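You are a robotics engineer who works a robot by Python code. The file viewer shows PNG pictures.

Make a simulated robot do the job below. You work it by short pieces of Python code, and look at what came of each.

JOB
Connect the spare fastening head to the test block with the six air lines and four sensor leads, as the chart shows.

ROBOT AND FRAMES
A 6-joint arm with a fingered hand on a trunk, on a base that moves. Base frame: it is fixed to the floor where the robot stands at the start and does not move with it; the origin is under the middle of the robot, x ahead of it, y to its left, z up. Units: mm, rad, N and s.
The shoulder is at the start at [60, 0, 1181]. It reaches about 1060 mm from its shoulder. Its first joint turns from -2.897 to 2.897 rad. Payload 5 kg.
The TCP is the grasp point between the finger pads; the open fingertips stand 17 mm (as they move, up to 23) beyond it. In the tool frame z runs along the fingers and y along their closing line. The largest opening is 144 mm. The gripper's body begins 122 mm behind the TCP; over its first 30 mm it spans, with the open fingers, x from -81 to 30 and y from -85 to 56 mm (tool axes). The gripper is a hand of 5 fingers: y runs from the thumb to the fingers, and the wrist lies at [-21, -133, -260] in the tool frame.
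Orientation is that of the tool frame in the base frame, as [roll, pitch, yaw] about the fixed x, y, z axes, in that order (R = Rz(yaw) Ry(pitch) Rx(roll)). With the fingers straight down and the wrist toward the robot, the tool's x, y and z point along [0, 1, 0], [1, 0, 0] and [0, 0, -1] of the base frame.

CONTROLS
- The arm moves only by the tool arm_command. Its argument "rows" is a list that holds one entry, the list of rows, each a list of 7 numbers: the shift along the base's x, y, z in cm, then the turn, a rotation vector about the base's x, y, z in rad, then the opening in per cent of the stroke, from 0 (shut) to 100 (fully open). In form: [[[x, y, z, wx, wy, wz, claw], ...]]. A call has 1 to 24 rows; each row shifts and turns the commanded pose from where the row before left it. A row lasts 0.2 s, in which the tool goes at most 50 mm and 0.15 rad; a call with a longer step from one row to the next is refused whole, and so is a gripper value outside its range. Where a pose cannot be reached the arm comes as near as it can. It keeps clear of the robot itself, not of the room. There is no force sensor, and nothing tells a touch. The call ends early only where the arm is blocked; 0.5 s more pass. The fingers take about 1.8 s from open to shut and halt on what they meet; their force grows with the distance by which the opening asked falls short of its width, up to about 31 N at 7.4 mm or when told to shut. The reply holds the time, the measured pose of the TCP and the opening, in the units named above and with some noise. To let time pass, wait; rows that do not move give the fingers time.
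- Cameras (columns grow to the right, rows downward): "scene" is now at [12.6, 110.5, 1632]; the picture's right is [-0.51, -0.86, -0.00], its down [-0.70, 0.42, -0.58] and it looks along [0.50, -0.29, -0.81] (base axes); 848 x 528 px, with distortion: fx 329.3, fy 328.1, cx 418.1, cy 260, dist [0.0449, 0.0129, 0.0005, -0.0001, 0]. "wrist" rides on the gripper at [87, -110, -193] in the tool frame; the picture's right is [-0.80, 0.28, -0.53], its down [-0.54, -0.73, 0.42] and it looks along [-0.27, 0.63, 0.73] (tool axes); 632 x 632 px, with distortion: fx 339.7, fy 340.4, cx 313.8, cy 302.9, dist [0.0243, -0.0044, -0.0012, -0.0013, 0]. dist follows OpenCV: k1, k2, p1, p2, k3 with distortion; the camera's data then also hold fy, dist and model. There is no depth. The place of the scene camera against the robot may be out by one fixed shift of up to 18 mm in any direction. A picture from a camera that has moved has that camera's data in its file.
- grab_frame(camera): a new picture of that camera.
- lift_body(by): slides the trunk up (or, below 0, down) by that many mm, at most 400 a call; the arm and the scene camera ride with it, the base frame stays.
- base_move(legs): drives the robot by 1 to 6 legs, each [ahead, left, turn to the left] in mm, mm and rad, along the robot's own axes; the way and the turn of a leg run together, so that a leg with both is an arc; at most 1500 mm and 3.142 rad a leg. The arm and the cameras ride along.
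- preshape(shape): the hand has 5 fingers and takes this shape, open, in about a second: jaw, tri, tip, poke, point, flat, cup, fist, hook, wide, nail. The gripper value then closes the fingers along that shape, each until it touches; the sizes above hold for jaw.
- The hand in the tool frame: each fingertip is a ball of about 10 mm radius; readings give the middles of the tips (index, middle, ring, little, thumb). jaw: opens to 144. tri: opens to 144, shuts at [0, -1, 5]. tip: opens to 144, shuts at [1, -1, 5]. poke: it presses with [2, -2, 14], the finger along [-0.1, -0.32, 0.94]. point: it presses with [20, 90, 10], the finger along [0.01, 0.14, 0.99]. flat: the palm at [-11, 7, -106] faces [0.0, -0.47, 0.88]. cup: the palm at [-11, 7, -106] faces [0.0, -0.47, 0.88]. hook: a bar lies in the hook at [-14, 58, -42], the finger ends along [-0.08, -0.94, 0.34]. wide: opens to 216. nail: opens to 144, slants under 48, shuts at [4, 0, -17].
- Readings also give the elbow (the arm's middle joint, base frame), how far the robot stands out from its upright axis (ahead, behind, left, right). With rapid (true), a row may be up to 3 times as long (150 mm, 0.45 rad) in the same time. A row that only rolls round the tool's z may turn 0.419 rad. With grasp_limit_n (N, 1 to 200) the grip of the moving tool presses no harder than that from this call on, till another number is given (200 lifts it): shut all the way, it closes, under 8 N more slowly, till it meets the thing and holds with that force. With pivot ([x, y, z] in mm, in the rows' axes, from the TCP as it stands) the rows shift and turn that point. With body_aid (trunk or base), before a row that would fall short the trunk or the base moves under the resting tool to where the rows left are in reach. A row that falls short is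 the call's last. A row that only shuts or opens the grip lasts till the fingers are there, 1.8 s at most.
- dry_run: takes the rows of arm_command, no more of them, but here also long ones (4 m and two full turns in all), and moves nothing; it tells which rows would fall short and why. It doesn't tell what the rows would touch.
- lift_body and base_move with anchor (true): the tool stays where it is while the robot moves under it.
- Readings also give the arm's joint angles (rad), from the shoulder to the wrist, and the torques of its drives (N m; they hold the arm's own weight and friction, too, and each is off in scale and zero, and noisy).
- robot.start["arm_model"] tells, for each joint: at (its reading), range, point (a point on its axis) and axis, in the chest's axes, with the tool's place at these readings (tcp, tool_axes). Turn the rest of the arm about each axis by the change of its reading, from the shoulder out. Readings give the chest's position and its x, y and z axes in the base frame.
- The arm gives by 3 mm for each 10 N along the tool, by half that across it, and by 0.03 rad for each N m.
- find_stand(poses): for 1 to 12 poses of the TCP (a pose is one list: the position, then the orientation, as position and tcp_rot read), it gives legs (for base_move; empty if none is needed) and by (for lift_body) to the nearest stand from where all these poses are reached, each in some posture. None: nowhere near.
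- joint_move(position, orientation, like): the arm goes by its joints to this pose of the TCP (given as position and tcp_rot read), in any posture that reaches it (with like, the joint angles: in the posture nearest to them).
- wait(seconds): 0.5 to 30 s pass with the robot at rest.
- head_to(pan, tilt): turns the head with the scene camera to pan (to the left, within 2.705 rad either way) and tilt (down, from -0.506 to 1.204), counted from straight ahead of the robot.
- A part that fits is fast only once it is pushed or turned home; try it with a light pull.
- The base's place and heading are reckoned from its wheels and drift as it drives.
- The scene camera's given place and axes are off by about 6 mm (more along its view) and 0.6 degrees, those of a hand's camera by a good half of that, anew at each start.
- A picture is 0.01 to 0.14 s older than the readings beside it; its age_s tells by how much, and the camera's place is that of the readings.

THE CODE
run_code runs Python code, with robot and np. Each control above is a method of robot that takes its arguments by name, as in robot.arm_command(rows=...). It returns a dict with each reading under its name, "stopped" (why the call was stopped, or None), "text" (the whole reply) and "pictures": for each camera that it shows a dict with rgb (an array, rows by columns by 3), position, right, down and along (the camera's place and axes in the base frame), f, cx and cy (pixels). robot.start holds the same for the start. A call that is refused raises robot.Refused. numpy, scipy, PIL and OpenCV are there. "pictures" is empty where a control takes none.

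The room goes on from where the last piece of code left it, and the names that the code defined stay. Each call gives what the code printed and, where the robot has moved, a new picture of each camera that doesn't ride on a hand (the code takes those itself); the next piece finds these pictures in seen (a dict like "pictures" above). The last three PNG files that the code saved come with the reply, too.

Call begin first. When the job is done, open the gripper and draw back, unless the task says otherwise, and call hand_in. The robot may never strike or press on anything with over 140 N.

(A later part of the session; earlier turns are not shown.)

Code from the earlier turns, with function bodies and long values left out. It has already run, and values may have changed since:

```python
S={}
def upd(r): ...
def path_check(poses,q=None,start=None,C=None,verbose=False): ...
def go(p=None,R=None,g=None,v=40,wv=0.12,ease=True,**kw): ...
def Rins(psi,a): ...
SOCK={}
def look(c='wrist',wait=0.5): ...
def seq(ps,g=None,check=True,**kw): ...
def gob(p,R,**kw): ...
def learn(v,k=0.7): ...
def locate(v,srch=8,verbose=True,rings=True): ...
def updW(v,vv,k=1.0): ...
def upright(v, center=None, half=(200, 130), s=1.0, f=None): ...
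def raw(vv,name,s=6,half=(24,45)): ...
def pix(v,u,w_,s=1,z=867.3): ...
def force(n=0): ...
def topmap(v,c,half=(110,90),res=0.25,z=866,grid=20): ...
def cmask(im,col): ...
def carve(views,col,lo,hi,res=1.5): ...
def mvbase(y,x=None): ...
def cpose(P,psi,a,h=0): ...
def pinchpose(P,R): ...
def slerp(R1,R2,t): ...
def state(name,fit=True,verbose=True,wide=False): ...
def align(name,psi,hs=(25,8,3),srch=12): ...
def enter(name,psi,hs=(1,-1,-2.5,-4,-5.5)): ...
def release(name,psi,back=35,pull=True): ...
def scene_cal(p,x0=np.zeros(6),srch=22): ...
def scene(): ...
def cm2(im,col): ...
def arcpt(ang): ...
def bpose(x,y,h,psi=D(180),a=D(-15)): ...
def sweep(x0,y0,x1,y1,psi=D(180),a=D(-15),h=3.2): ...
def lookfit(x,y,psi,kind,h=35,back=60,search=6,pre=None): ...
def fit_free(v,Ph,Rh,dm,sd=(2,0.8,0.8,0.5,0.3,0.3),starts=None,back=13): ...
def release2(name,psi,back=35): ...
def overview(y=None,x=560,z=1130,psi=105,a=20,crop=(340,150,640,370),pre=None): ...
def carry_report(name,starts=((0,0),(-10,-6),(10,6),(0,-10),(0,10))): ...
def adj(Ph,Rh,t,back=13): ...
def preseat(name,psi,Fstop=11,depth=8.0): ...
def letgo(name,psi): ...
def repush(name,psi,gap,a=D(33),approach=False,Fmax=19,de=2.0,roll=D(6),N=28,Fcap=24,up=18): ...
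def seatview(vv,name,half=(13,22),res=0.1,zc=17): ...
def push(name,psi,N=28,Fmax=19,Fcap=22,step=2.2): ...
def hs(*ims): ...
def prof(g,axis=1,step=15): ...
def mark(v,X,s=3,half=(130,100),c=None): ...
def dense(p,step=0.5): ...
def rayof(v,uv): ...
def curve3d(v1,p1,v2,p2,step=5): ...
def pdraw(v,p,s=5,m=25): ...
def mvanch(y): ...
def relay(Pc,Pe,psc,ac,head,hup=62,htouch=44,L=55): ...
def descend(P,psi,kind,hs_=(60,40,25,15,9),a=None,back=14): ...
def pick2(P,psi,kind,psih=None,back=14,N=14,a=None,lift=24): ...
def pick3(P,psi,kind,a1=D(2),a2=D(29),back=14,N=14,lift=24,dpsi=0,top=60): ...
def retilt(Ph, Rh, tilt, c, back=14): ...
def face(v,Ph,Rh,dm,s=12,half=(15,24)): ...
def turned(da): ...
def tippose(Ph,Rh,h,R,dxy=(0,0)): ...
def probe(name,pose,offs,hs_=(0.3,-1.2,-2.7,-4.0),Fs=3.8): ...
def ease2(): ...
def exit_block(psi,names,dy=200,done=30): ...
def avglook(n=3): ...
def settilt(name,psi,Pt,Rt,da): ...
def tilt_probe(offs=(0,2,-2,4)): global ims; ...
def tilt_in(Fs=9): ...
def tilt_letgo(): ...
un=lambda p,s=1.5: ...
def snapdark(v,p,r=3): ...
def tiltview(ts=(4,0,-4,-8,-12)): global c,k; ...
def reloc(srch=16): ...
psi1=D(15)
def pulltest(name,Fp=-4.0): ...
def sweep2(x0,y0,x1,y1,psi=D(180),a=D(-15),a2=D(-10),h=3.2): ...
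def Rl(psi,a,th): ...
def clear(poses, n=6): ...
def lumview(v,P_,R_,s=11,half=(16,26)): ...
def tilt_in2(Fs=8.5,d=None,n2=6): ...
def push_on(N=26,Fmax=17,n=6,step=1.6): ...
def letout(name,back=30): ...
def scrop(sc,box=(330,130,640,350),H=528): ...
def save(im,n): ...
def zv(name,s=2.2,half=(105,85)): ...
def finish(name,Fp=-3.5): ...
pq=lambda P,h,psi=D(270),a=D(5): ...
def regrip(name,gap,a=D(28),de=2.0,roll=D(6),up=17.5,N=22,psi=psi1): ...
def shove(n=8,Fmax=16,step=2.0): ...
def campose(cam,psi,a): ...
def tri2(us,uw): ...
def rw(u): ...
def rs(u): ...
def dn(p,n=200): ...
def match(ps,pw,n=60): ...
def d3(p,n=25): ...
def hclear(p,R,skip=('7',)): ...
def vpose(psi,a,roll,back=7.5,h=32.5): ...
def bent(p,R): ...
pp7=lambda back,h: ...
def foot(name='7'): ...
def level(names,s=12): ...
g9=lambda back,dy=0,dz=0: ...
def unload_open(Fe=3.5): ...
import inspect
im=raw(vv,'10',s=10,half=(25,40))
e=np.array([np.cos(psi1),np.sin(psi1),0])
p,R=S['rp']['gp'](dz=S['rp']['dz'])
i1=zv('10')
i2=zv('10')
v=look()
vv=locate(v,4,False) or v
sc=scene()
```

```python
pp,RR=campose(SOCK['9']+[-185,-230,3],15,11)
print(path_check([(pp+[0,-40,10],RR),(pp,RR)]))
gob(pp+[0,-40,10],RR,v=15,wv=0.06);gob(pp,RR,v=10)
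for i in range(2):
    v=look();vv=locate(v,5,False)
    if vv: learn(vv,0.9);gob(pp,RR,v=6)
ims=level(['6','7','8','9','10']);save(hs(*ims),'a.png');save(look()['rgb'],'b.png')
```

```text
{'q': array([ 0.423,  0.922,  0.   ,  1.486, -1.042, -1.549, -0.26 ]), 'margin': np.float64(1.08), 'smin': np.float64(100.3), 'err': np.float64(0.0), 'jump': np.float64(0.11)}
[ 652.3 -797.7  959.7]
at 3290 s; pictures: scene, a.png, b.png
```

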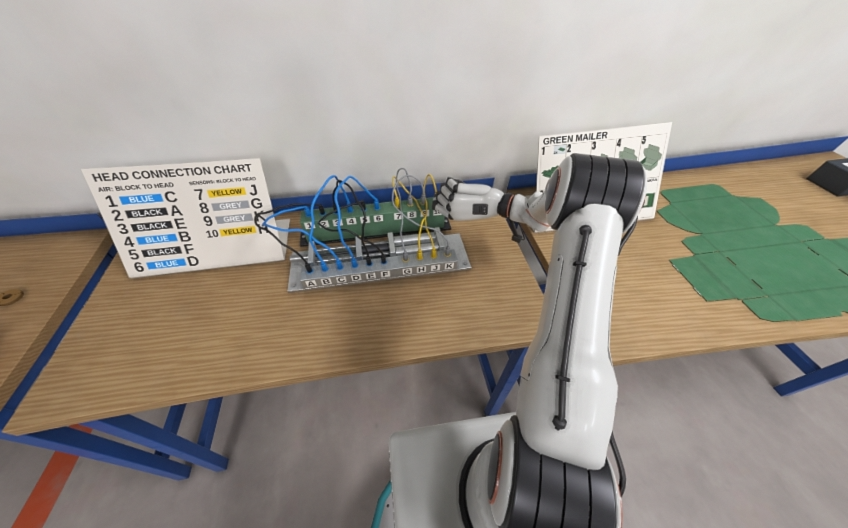

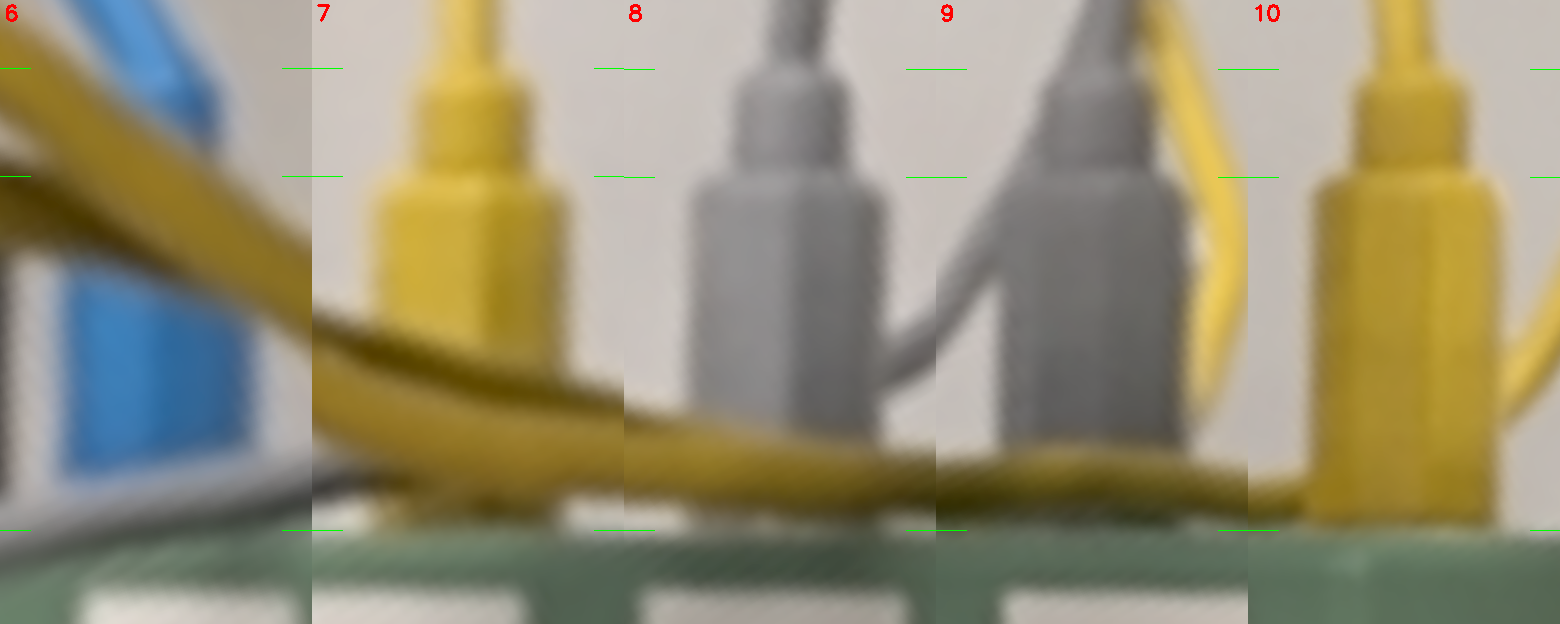

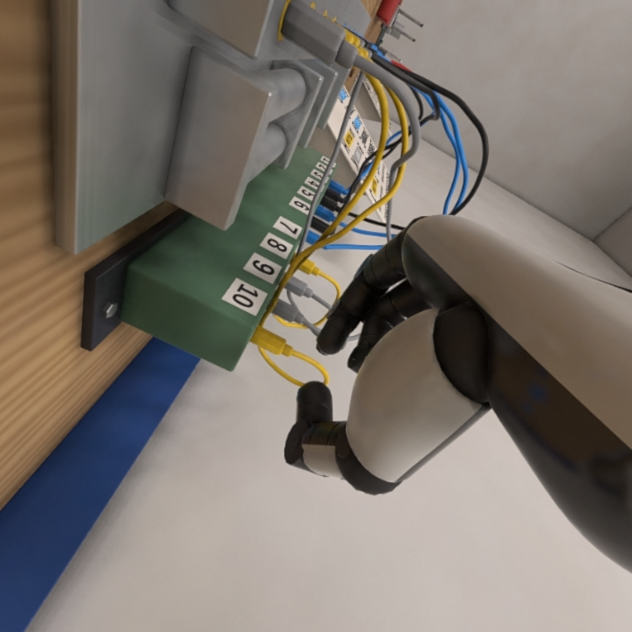

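```python
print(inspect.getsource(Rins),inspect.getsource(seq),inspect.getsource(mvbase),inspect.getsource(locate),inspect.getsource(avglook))
v=look()
P1=(pp+[0,-70,20],RR);P2=(pp+[-220,-70,40],RR)
for cam,psi,a in [([430,-760,935],15,11),([430,-700,935],5,11),([430,-640,935],-5,11),([420,-560,935],-10,11)]:
    q_=campose(cam,psi,a);print(cam,psi,(q_[0]+v['tips']@q_[1].T).round(0).tolist(),(q_[0]+q_[1]@[-21,-133,-260]).round(0),path_check([P1,P2,q_]))
print({n:SOCK[n].round(0).tolist() for n in SOCK})
```

```text
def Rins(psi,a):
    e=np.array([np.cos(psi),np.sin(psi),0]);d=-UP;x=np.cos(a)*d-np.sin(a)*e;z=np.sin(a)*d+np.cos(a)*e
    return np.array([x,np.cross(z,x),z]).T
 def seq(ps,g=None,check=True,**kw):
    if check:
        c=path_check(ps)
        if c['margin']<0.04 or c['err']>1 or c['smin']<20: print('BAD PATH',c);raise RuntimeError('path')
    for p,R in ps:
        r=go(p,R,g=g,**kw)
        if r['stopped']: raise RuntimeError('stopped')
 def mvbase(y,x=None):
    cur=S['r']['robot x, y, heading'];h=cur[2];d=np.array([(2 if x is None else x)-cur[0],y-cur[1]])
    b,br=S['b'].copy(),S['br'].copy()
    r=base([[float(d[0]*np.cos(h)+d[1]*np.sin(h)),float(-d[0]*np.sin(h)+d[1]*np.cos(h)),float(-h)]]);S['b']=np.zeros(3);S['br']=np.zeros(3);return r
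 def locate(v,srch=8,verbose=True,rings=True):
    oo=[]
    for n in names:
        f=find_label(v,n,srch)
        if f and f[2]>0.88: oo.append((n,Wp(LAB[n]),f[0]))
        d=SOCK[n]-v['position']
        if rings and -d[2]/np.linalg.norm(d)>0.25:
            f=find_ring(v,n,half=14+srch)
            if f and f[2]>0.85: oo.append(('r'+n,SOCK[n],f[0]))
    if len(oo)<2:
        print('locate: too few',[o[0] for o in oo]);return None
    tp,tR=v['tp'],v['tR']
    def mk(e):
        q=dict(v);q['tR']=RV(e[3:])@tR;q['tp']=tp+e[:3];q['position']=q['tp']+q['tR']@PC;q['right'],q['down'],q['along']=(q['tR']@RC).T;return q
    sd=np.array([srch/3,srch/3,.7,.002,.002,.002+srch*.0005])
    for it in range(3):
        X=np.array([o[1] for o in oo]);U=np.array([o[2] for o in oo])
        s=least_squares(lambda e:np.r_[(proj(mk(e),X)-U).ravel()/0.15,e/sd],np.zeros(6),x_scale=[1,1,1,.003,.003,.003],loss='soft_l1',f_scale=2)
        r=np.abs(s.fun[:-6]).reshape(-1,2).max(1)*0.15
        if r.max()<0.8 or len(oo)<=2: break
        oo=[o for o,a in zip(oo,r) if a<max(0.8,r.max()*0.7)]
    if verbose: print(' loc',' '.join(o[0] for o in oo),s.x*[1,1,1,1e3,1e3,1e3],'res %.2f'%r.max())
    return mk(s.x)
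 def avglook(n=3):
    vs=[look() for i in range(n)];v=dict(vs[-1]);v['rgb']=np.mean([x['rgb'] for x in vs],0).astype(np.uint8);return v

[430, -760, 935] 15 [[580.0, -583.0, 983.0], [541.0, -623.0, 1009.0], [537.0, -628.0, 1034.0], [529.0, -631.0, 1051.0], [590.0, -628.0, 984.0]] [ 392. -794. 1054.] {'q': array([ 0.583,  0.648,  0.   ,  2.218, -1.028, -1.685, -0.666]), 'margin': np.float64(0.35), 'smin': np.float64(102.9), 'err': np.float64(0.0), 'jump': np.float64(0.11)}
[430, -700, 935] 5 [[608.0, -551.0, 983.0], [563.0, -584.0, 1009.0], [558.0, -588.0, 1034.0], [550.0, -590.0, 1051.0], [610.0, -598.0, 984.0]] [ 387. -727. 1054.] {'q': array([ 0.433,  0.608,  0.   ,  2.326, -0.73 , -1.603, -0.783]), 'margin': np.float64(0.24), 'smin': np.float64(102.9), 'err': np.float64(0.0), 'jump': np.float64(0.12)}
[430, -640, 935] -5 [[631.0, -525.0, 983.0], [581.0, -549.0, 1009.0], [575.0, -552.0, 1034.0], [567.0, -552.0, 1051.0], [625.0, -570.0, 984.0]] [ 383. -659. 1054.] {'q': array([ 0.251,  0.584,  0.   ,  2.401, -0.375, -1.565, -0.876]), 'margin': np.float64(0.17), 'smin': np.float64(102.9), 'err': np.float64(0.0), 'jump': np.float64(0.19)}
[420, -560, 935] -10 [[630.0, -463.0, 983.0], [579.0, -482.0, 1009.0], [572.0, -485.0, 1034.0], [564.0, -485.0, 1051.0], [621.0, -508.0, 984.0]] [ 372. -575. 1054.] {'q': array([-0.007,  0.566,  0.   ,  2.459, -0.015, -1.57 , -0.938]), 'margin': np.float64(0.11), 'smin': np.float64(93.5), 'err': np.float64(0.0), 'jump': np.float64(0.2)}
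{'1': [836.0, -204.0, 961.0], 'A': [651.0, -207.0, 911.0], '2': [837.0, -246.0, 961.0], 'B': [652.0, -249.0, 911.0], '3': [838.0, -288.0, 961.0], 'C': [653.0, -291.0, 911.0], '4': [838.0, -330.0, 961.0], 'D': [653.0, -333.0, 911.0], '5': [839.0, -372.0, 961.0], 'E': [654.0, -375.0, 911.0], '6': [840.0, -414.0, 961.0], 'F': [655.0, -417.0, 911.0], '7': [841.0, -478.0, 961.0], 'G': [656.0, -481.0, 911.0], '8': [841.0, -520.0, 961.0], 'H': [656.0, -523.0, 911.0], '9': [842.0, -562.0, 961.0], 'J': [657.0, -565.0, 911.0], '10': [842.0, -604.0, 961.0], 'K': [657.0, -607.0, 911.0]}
at 3291 s; pictures: scene
```

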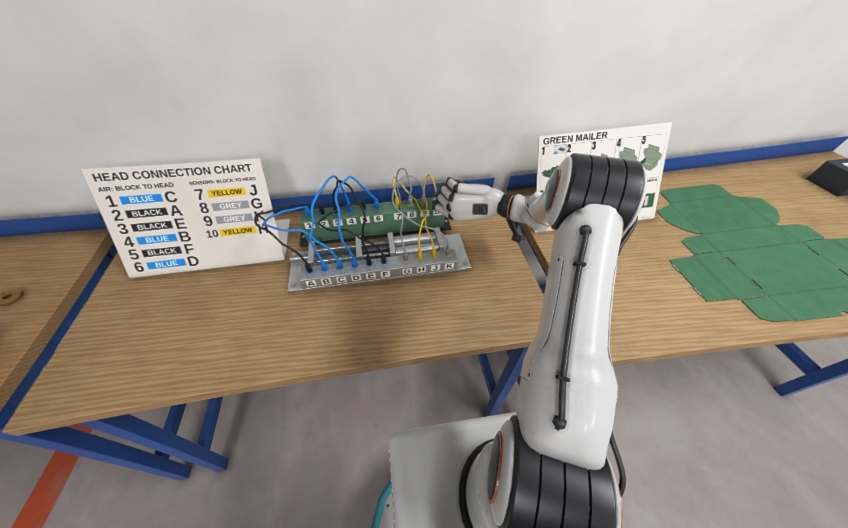

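```python
q1=campose([440,-765,930],15,11)
seq([P1,P2,q1],v=25,wv=0.08)
for i in range(2):
    v=look();vv=locate(v,7,False)
    if vv: learn(vv,0.9)
ims=level(['F','G','H','J','K']);save(hs(*ims),'a.png');save(look()['rgb'],'b.png')
```

```text
[ 435.8 -769.   927.3]
at 3300 s; pictures: scene, a.png, b.png
```

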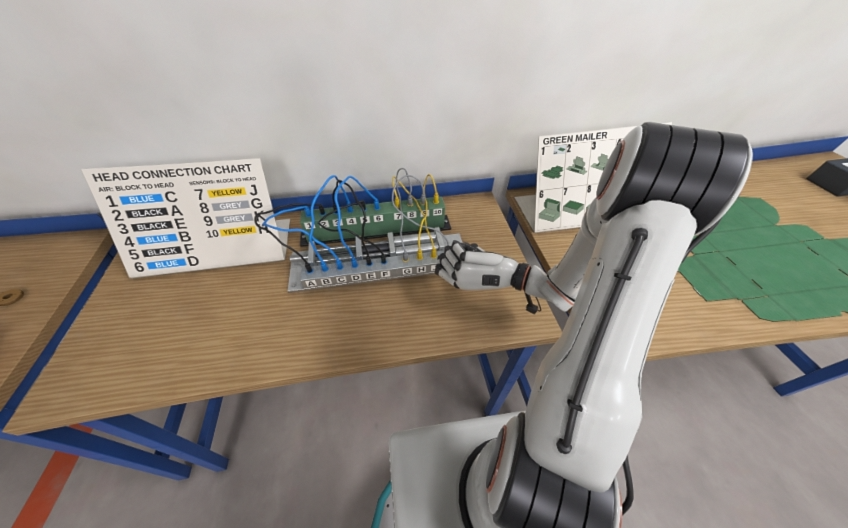

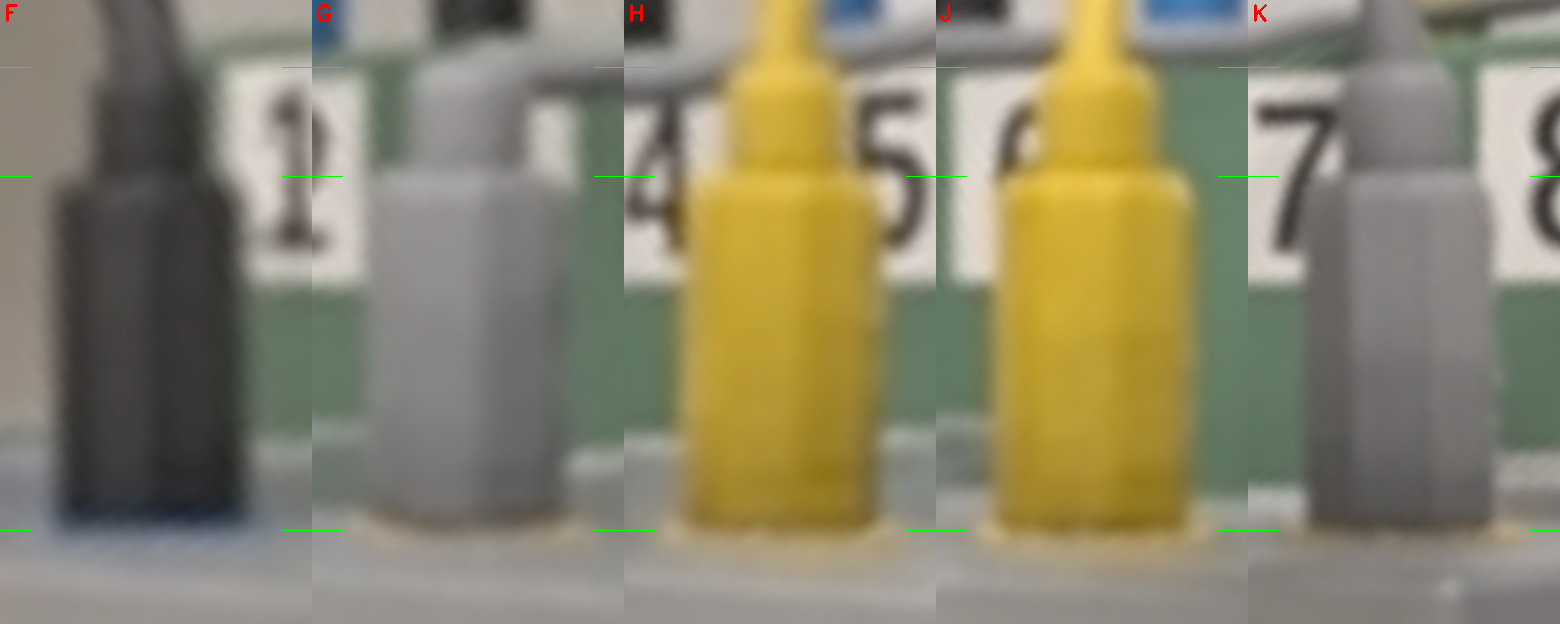

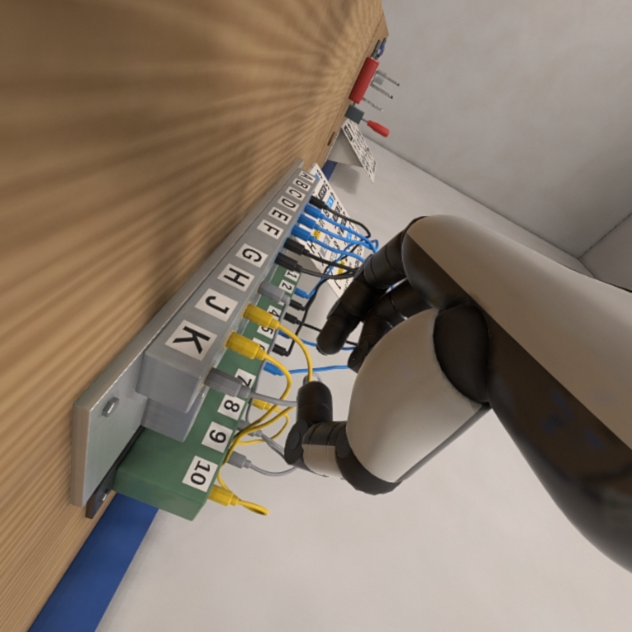

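```python
for cam,psi,a in [([560,-850,1080],15,35),([560,-850,1120],20,45),([620,-880,1100],40,45),([500,-800,1100],15,40)]:
    q_=campose(cam,psi,a);print(cam,psi,(q_[0]+v['tips']@q_[1].T).round(0).tolist(),(q_[0]+q_[1]@[-21,-133,-260]).round(0),(q_[1]@[-.27,.63,.73]).round(2),path_check([(q1[0]+[0,-60,60],q1[1]),q_]))
```

```text
[560, -850, 1080] 15 [[713.0, -672.0, 1047.0], [688.0, -708.0, 1089.0], [694.0, -711.0, 1115.0], [693.0, -711.0, 1133.0], [723.0, -717.0, 1048.0]] [ 573. -870. 1207.] [ 0.56  0.8  -0.2 ] {'q': array([ 0.526,  0.654,  0.   ,  1.606, -1.496, -1.476,  0.205]), 'margin': np.float64(0.4), 'smin': np.float64(108.0), 'err': np.float64(0.0), 'jump': np.float64(0.16)}
[560, -850, 1120] 20 [[688.0, -662.0, 1054.0], [675.0, -698.0, 1101.0], [685.0, -698.0, 1125.0], [687.0, -698.0, 1144.0], [703.0, -706.0, 1055.0]] [ 595. -862. 1244.] [ 0.45  0.83 -0.33] {'q': array([ 0.495,  0.636,  0.   ,  1.531, -1.662, -1.559,  0.451]), 'margin': np.float64(0.4), 'smin': np.float64(102.4), 'err': np.float64(0.0), 'jump': np.float64(0.18)}
[620, -880, 1100] 40 [[676.0, -660.0, 1034.0], [676.0, -698.0, 1081.0], [685.0, -695.0, 1105.0], [687.0, -694.0, 1124.0], [705.0, -696.0, 1035.0]] [ 657. -879. 1224.] [ 0.14  0.94 -0.33] {'q': array([ 0.474,  0.835,  0.   ,  1.243, -1.657, -1.932,  0.524]), 'margin': np.float64(0.4), 'smin': np.float64(81.0), 'err': np.float64(0.0), 'jump': np.float64(0.15)}
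[500, -800, 1100] 15 [[649.0, -623.0, 1050.0], [628.0, -658.0, 1095.0], [636.0, -660.0, 1120.0], [637.0, -660.0, 1139.0], [660.0, -668.0, 1051.0]] [ 523. -818. 1226.] [ 0.54  0.8  -0.26] {'q': array([ 0.485,  0.466,  0.   ,  1.861, -1.554, -1.391,  0.196]), 'margin': np.float64(0.4), 'smin': np.float64(116.8), 'err': np.float64(0.0), 'jump': np.float64(0.13)}
at 3300 s; pictures: none, as the robot has not moved
```

```python
q2=campose([540,-790,1140],15,22)
seq([(q1[0]+[0,-70,60],q1[1]),(q1[0]+[20,-70,200],q1[1]),q2],v=25,wv=0.08)
v=avglook();vv=locate(v,7,False) or v
im,pr=upright(vv,[760,-520,970],half=(150,115),s=4.5);save((255*(im/255.)**0.8).astype(np.uint8),'a.png')
```

```text
at 3307 s; pictures: scene, a.png
```

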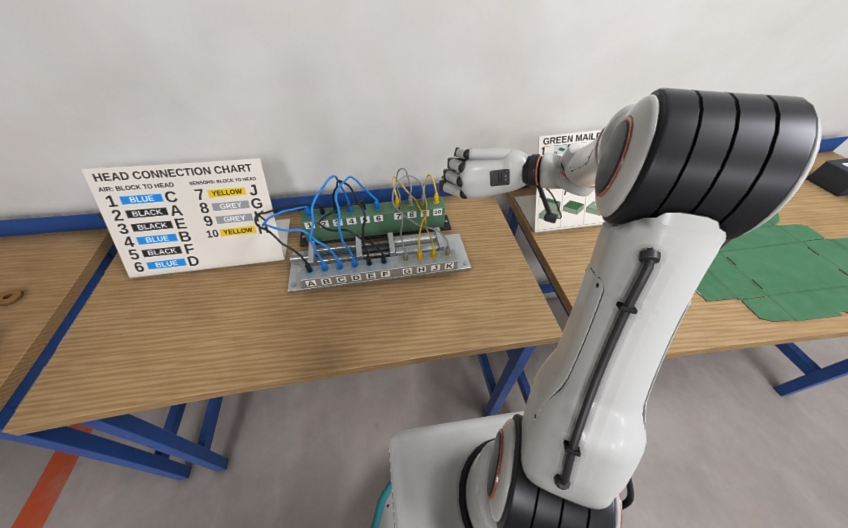

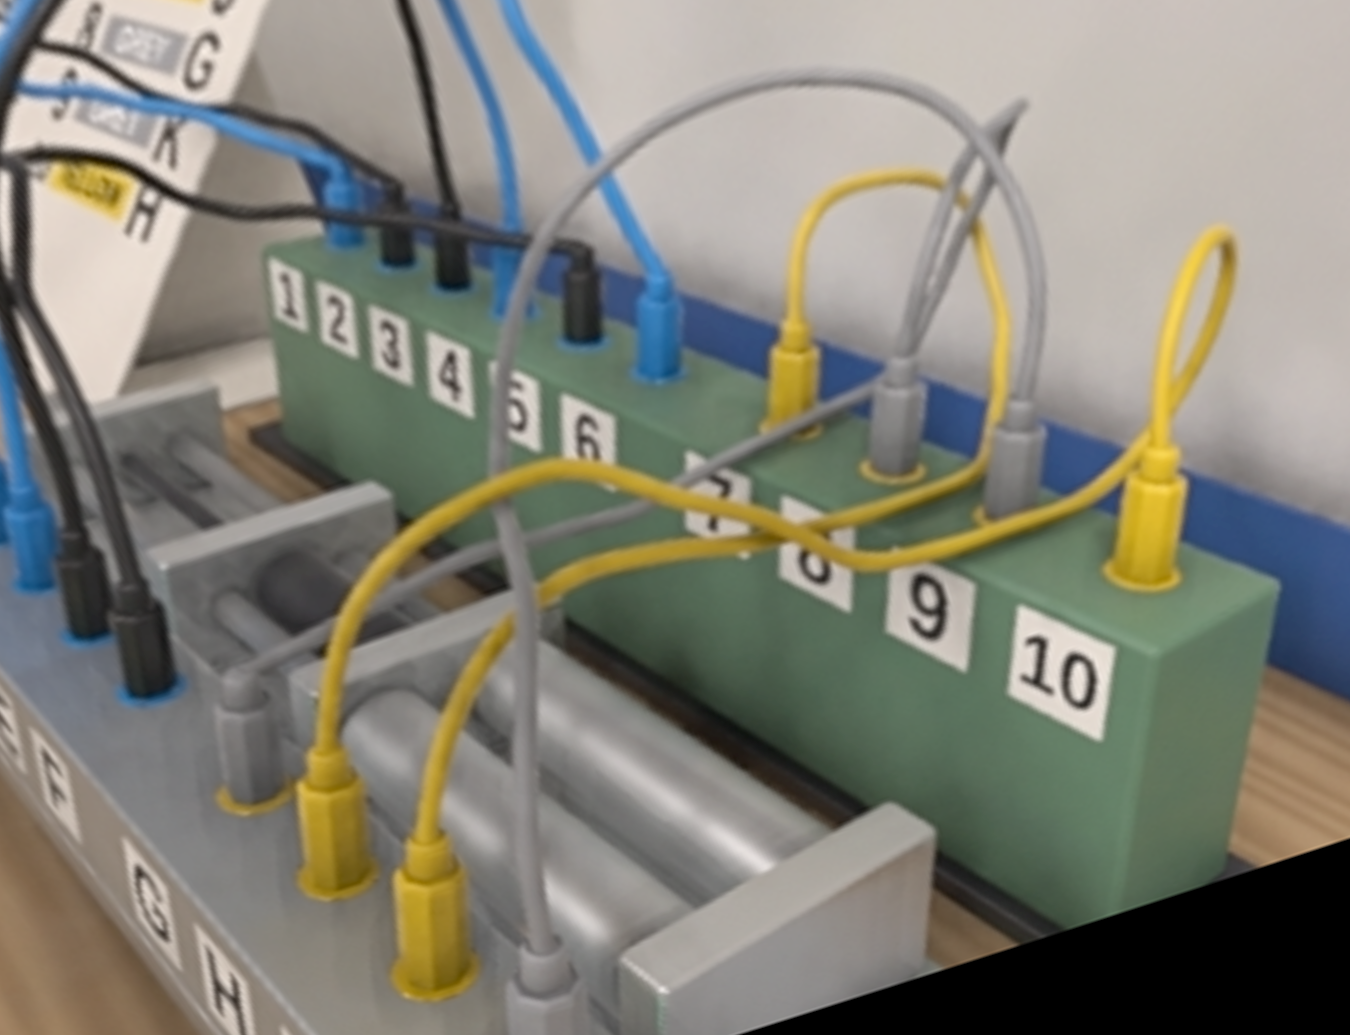

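```python
q3=campose([440,-790,975],15,15)
seq([(q2[0]+[-100,-30,0],q2[1]),q3],v=25,wv=0.08)
r=mvbase(-583,x=-45);print(r['stopped'],r['robot x, y, heading'])
r=mvbase(-390,x=-45);print(r['stopped'],r['robot x, y, heading'],S['p'])
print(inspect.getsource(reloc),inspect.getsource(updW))
save(look()['rgb'],'a.png')
```

```text
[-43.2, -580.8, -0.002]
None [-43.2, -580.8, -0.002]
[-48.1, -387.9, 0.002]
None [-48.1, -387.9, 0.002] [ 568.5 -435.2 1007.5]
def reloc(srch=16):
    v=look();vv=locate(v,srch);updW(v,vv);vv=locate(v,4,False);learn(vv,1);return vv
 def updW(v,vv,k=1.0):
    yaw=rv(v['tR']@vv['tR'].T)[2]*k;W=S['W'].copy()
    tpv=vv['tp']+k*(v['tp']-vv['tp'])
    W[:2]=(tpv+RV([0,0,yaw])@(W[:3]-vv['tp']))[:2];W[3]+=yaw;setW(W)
at 3314 s; pictures: scene, a.png
```

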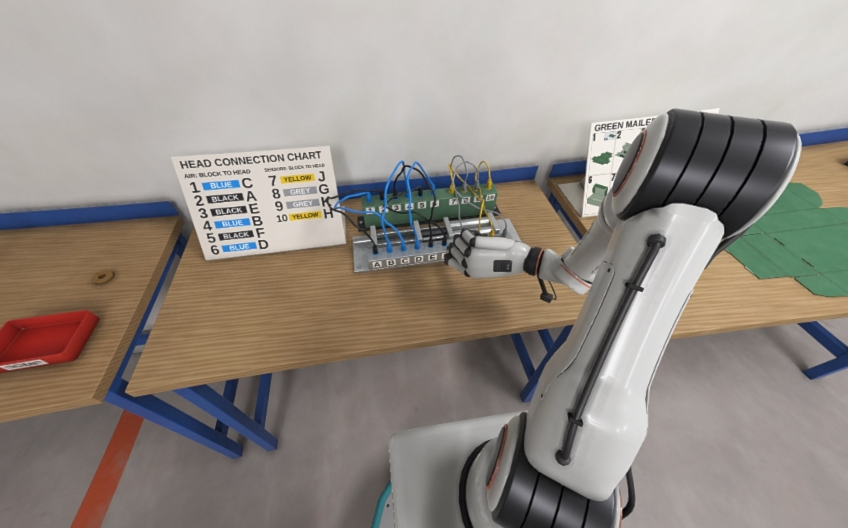

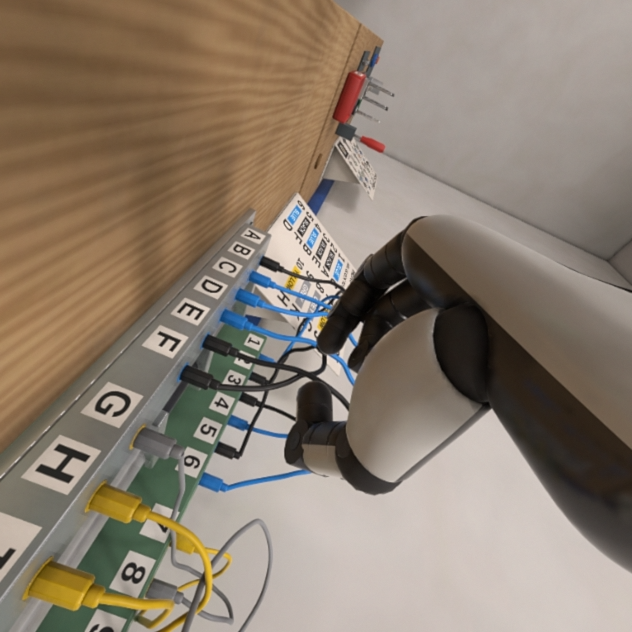

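```python
r=mvbase(-270,x=-45);print(r['stopped'],S['p'])
try:
    vv=reloc(20)
except Exception as ex: print('reloc',ex)
ims=level(list('ABCDEF'),s=10);save(hs(*ims),'a.png')
ims=level(list('123456'),s=10);save(hs(*ims),'b.png')
v=avglook();vv=locate(v,5,False) or v
im,pr=upright(vv,[750,-300,1000],half=(190,140),s=3.5);save((255*(im/255.)**0.8).astype(np.uint8),'c.png')
```

```text
[-43.7, -263.6, 0.002]
None [ 572.2 -315.4 1008. ]
 loc 1 3 4 6 A B C D E [ 1.834 -6.602  0.46  -0.521 -1.901 -1.239] res 0.08
[ 391.4 -479.1  972.6]
[ 391.4 -479.2  972.6]
at 3321 s; pictures: scene, a.png, b.png, c.png
```

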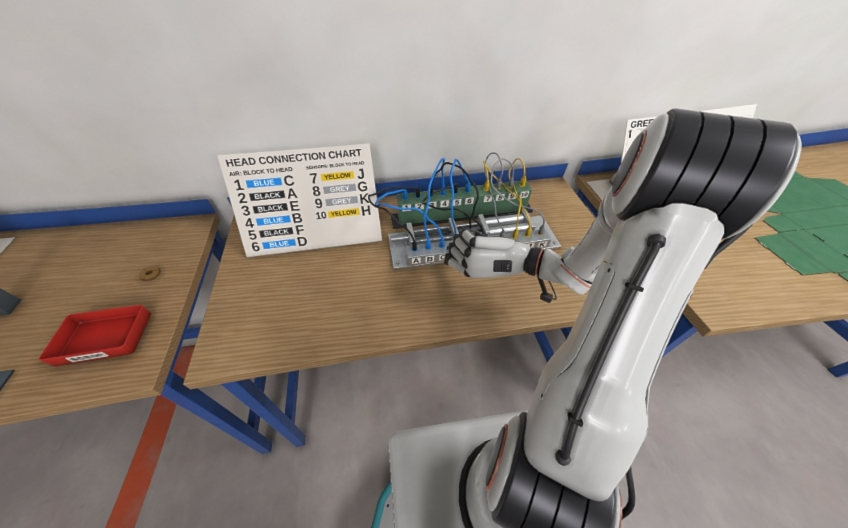

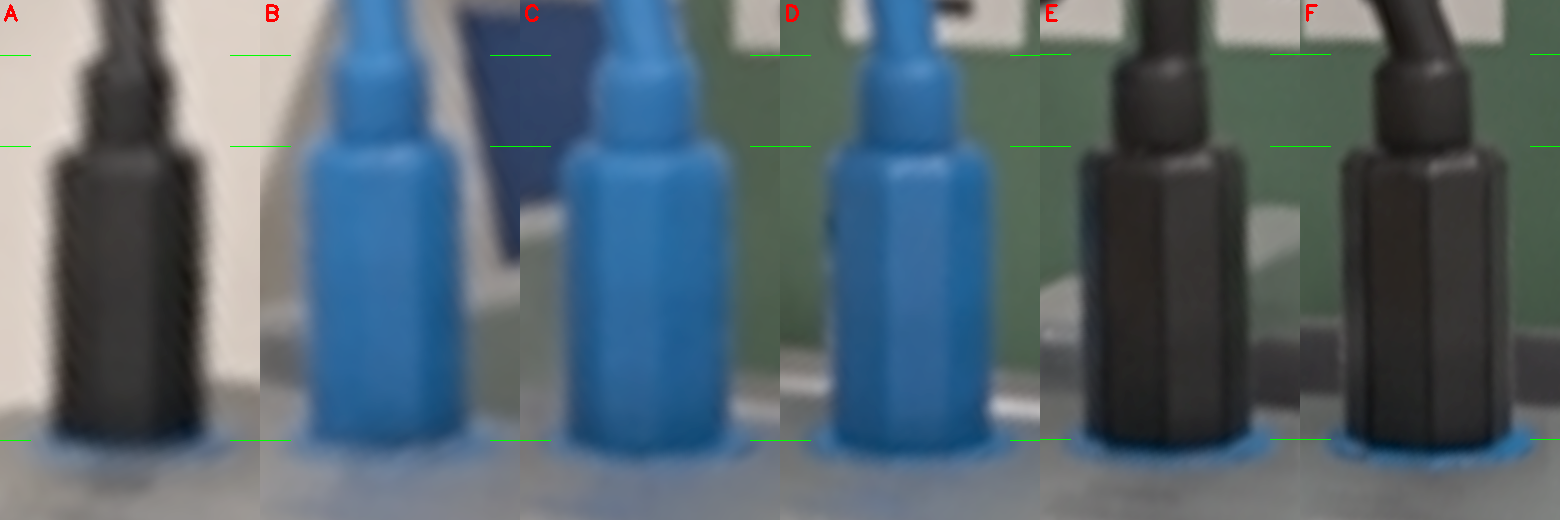

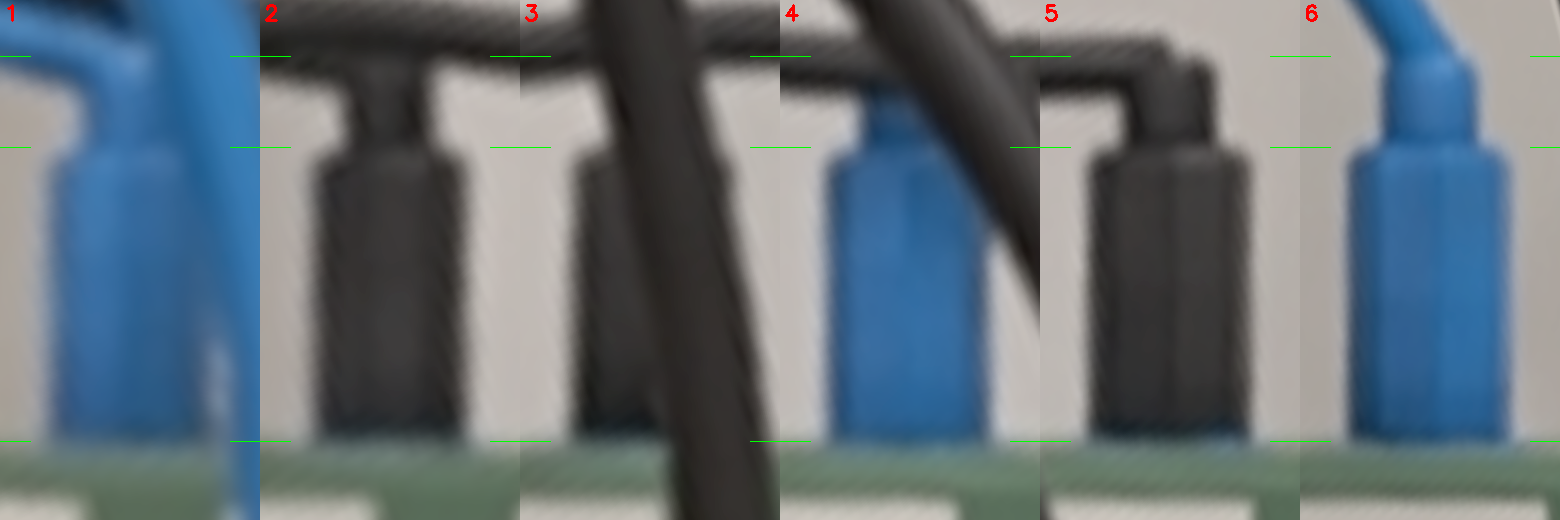

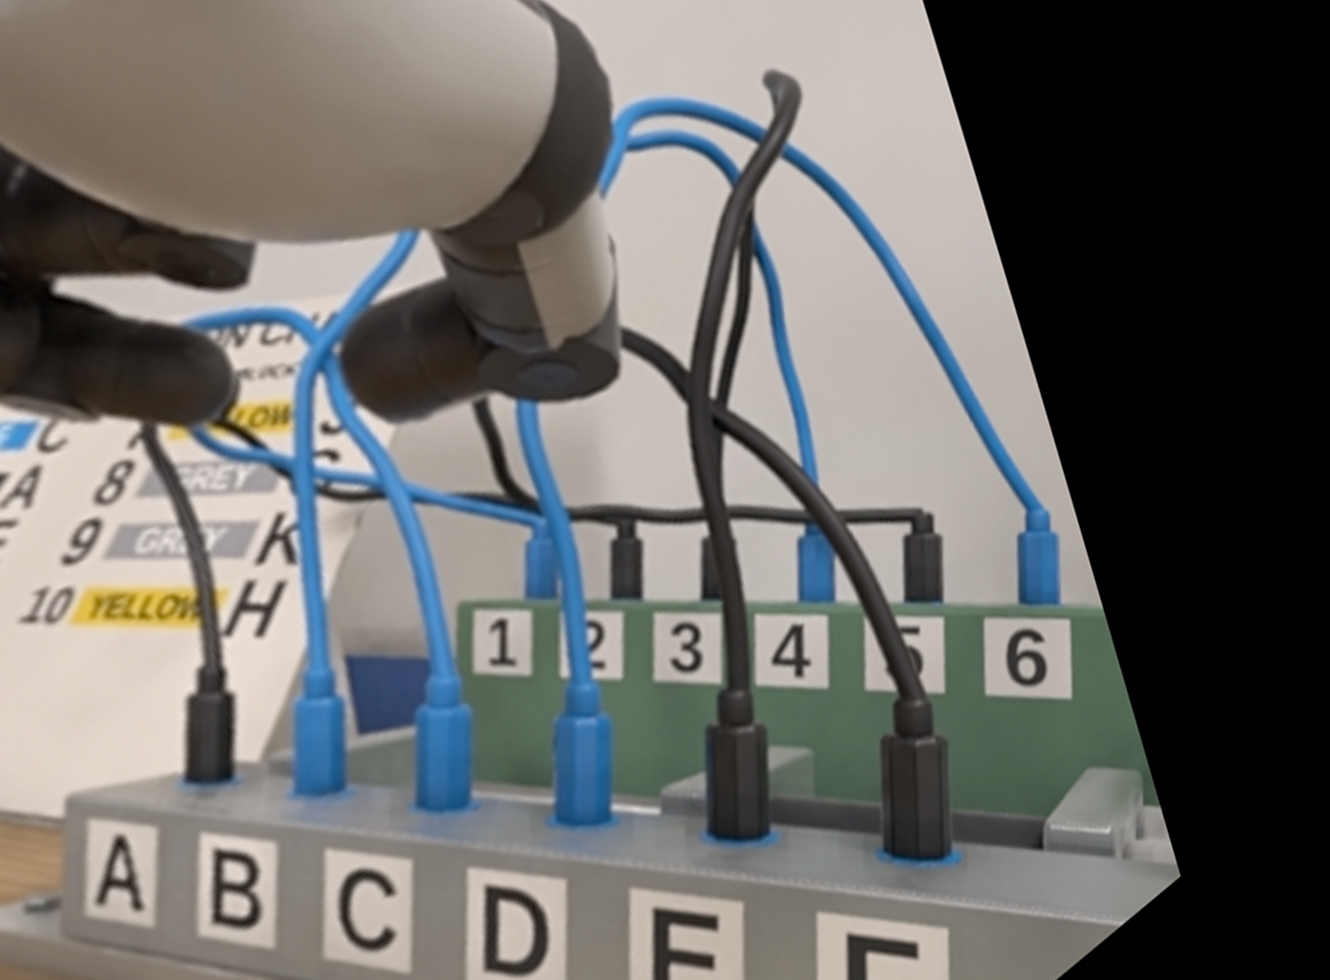

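```python
r=mvbase(-330,x=-160);print(r['stopped'],S['p'])
S['pc']=S['p'].copy();S['Rc']=S['R'].copy()
tgt=(S['p']+[0,-120,170],S['R'].copy());print(path_check([tgt]))
seq([tgt],v=30)
go(g=100);upd(robot.wait(seconds=10))
v=avglook();print(v['width'],S['p'])
im,pr=upright(v,[750,-400,980],half=(170,110),s=4);save((255*(im/255.)**0.8).astype(np.uint8),'a.png')
sc=scene();save(scrop(sc,(180,100,560,300),800),'b.png')
```

```text
[-160.7, -326.6, -0.006]
None [ 457.8 -382.5 1006.9]
{'q': array([ 0.802,  0.364,  0.   ,  1.897, -1.226, -1.883,  0.064]), 'margin': np.float64(0.43), 'smin': np.float64(121.7), 'err': np.float64(0.0), 'jump': np.float64(0.08)}
141.6 [ 457.1 -501.7 1177.2]
at 3338 s; pictures: scene, a.png, b.png
```

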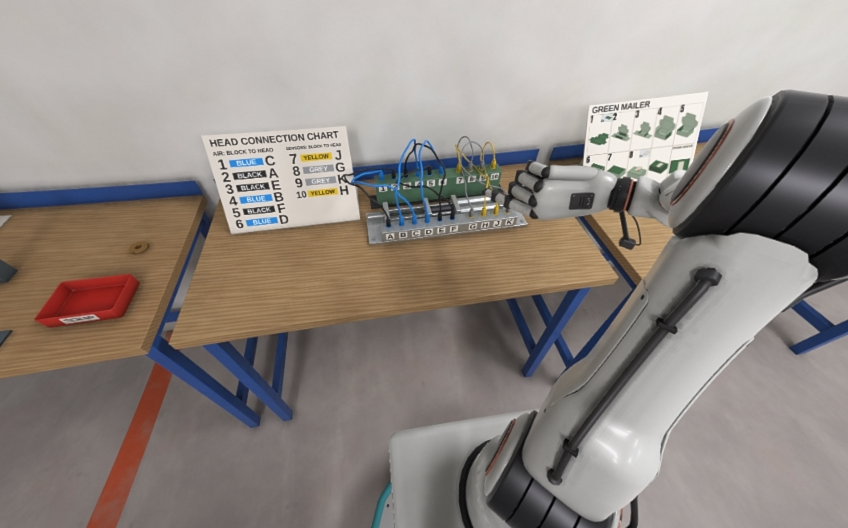

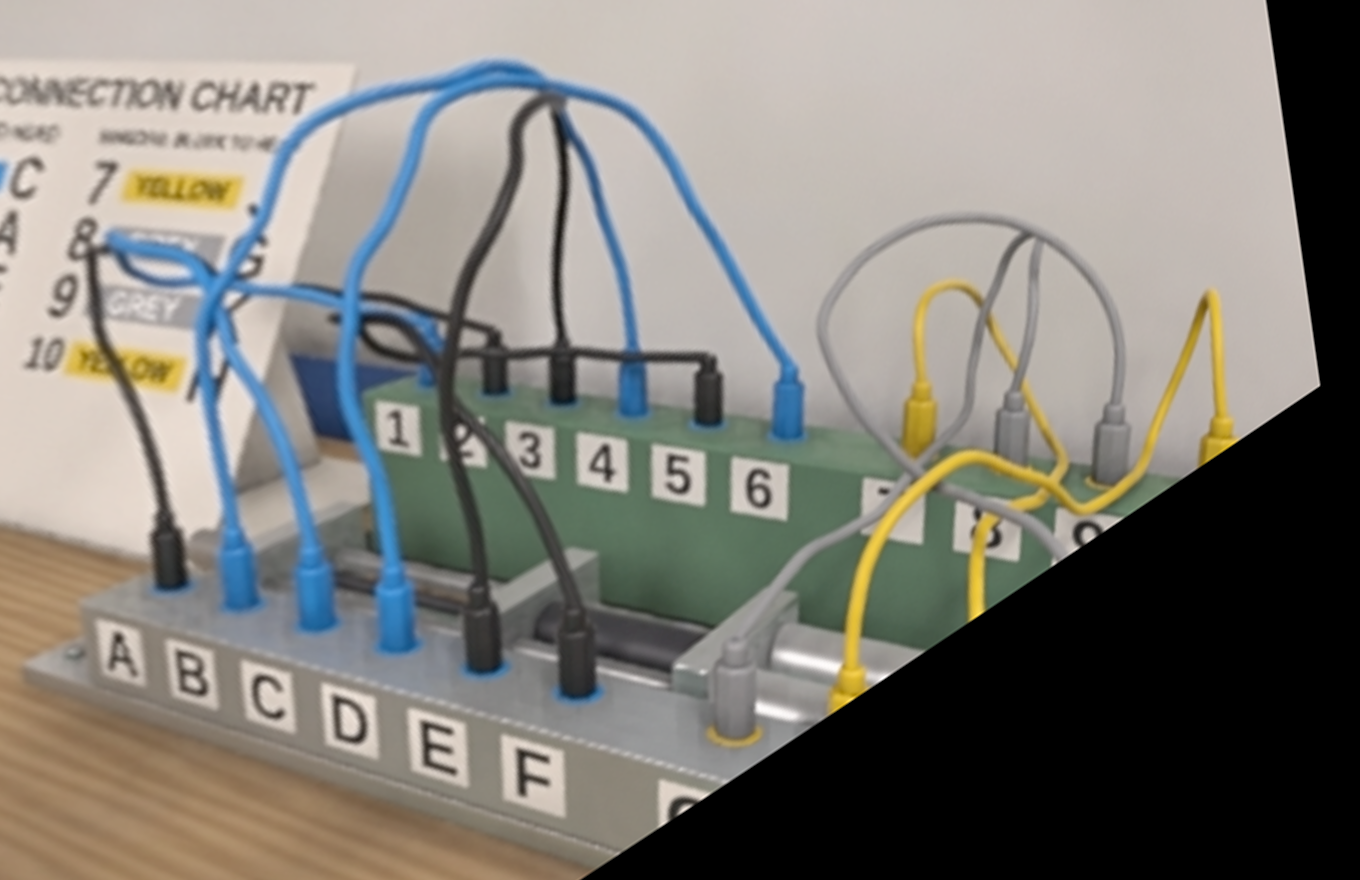

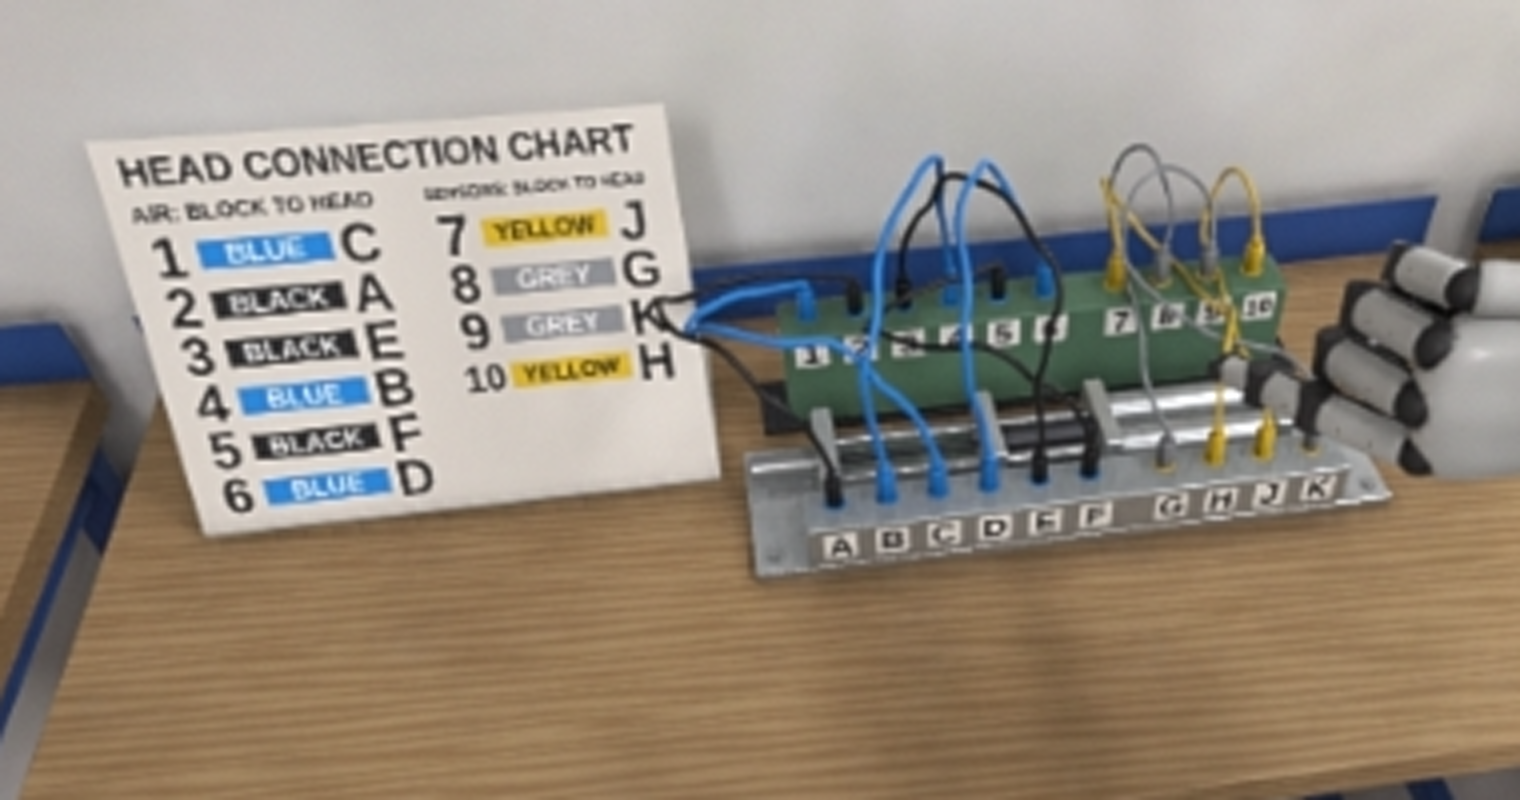

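Request:
hand_in()

```text
Handed in.
```

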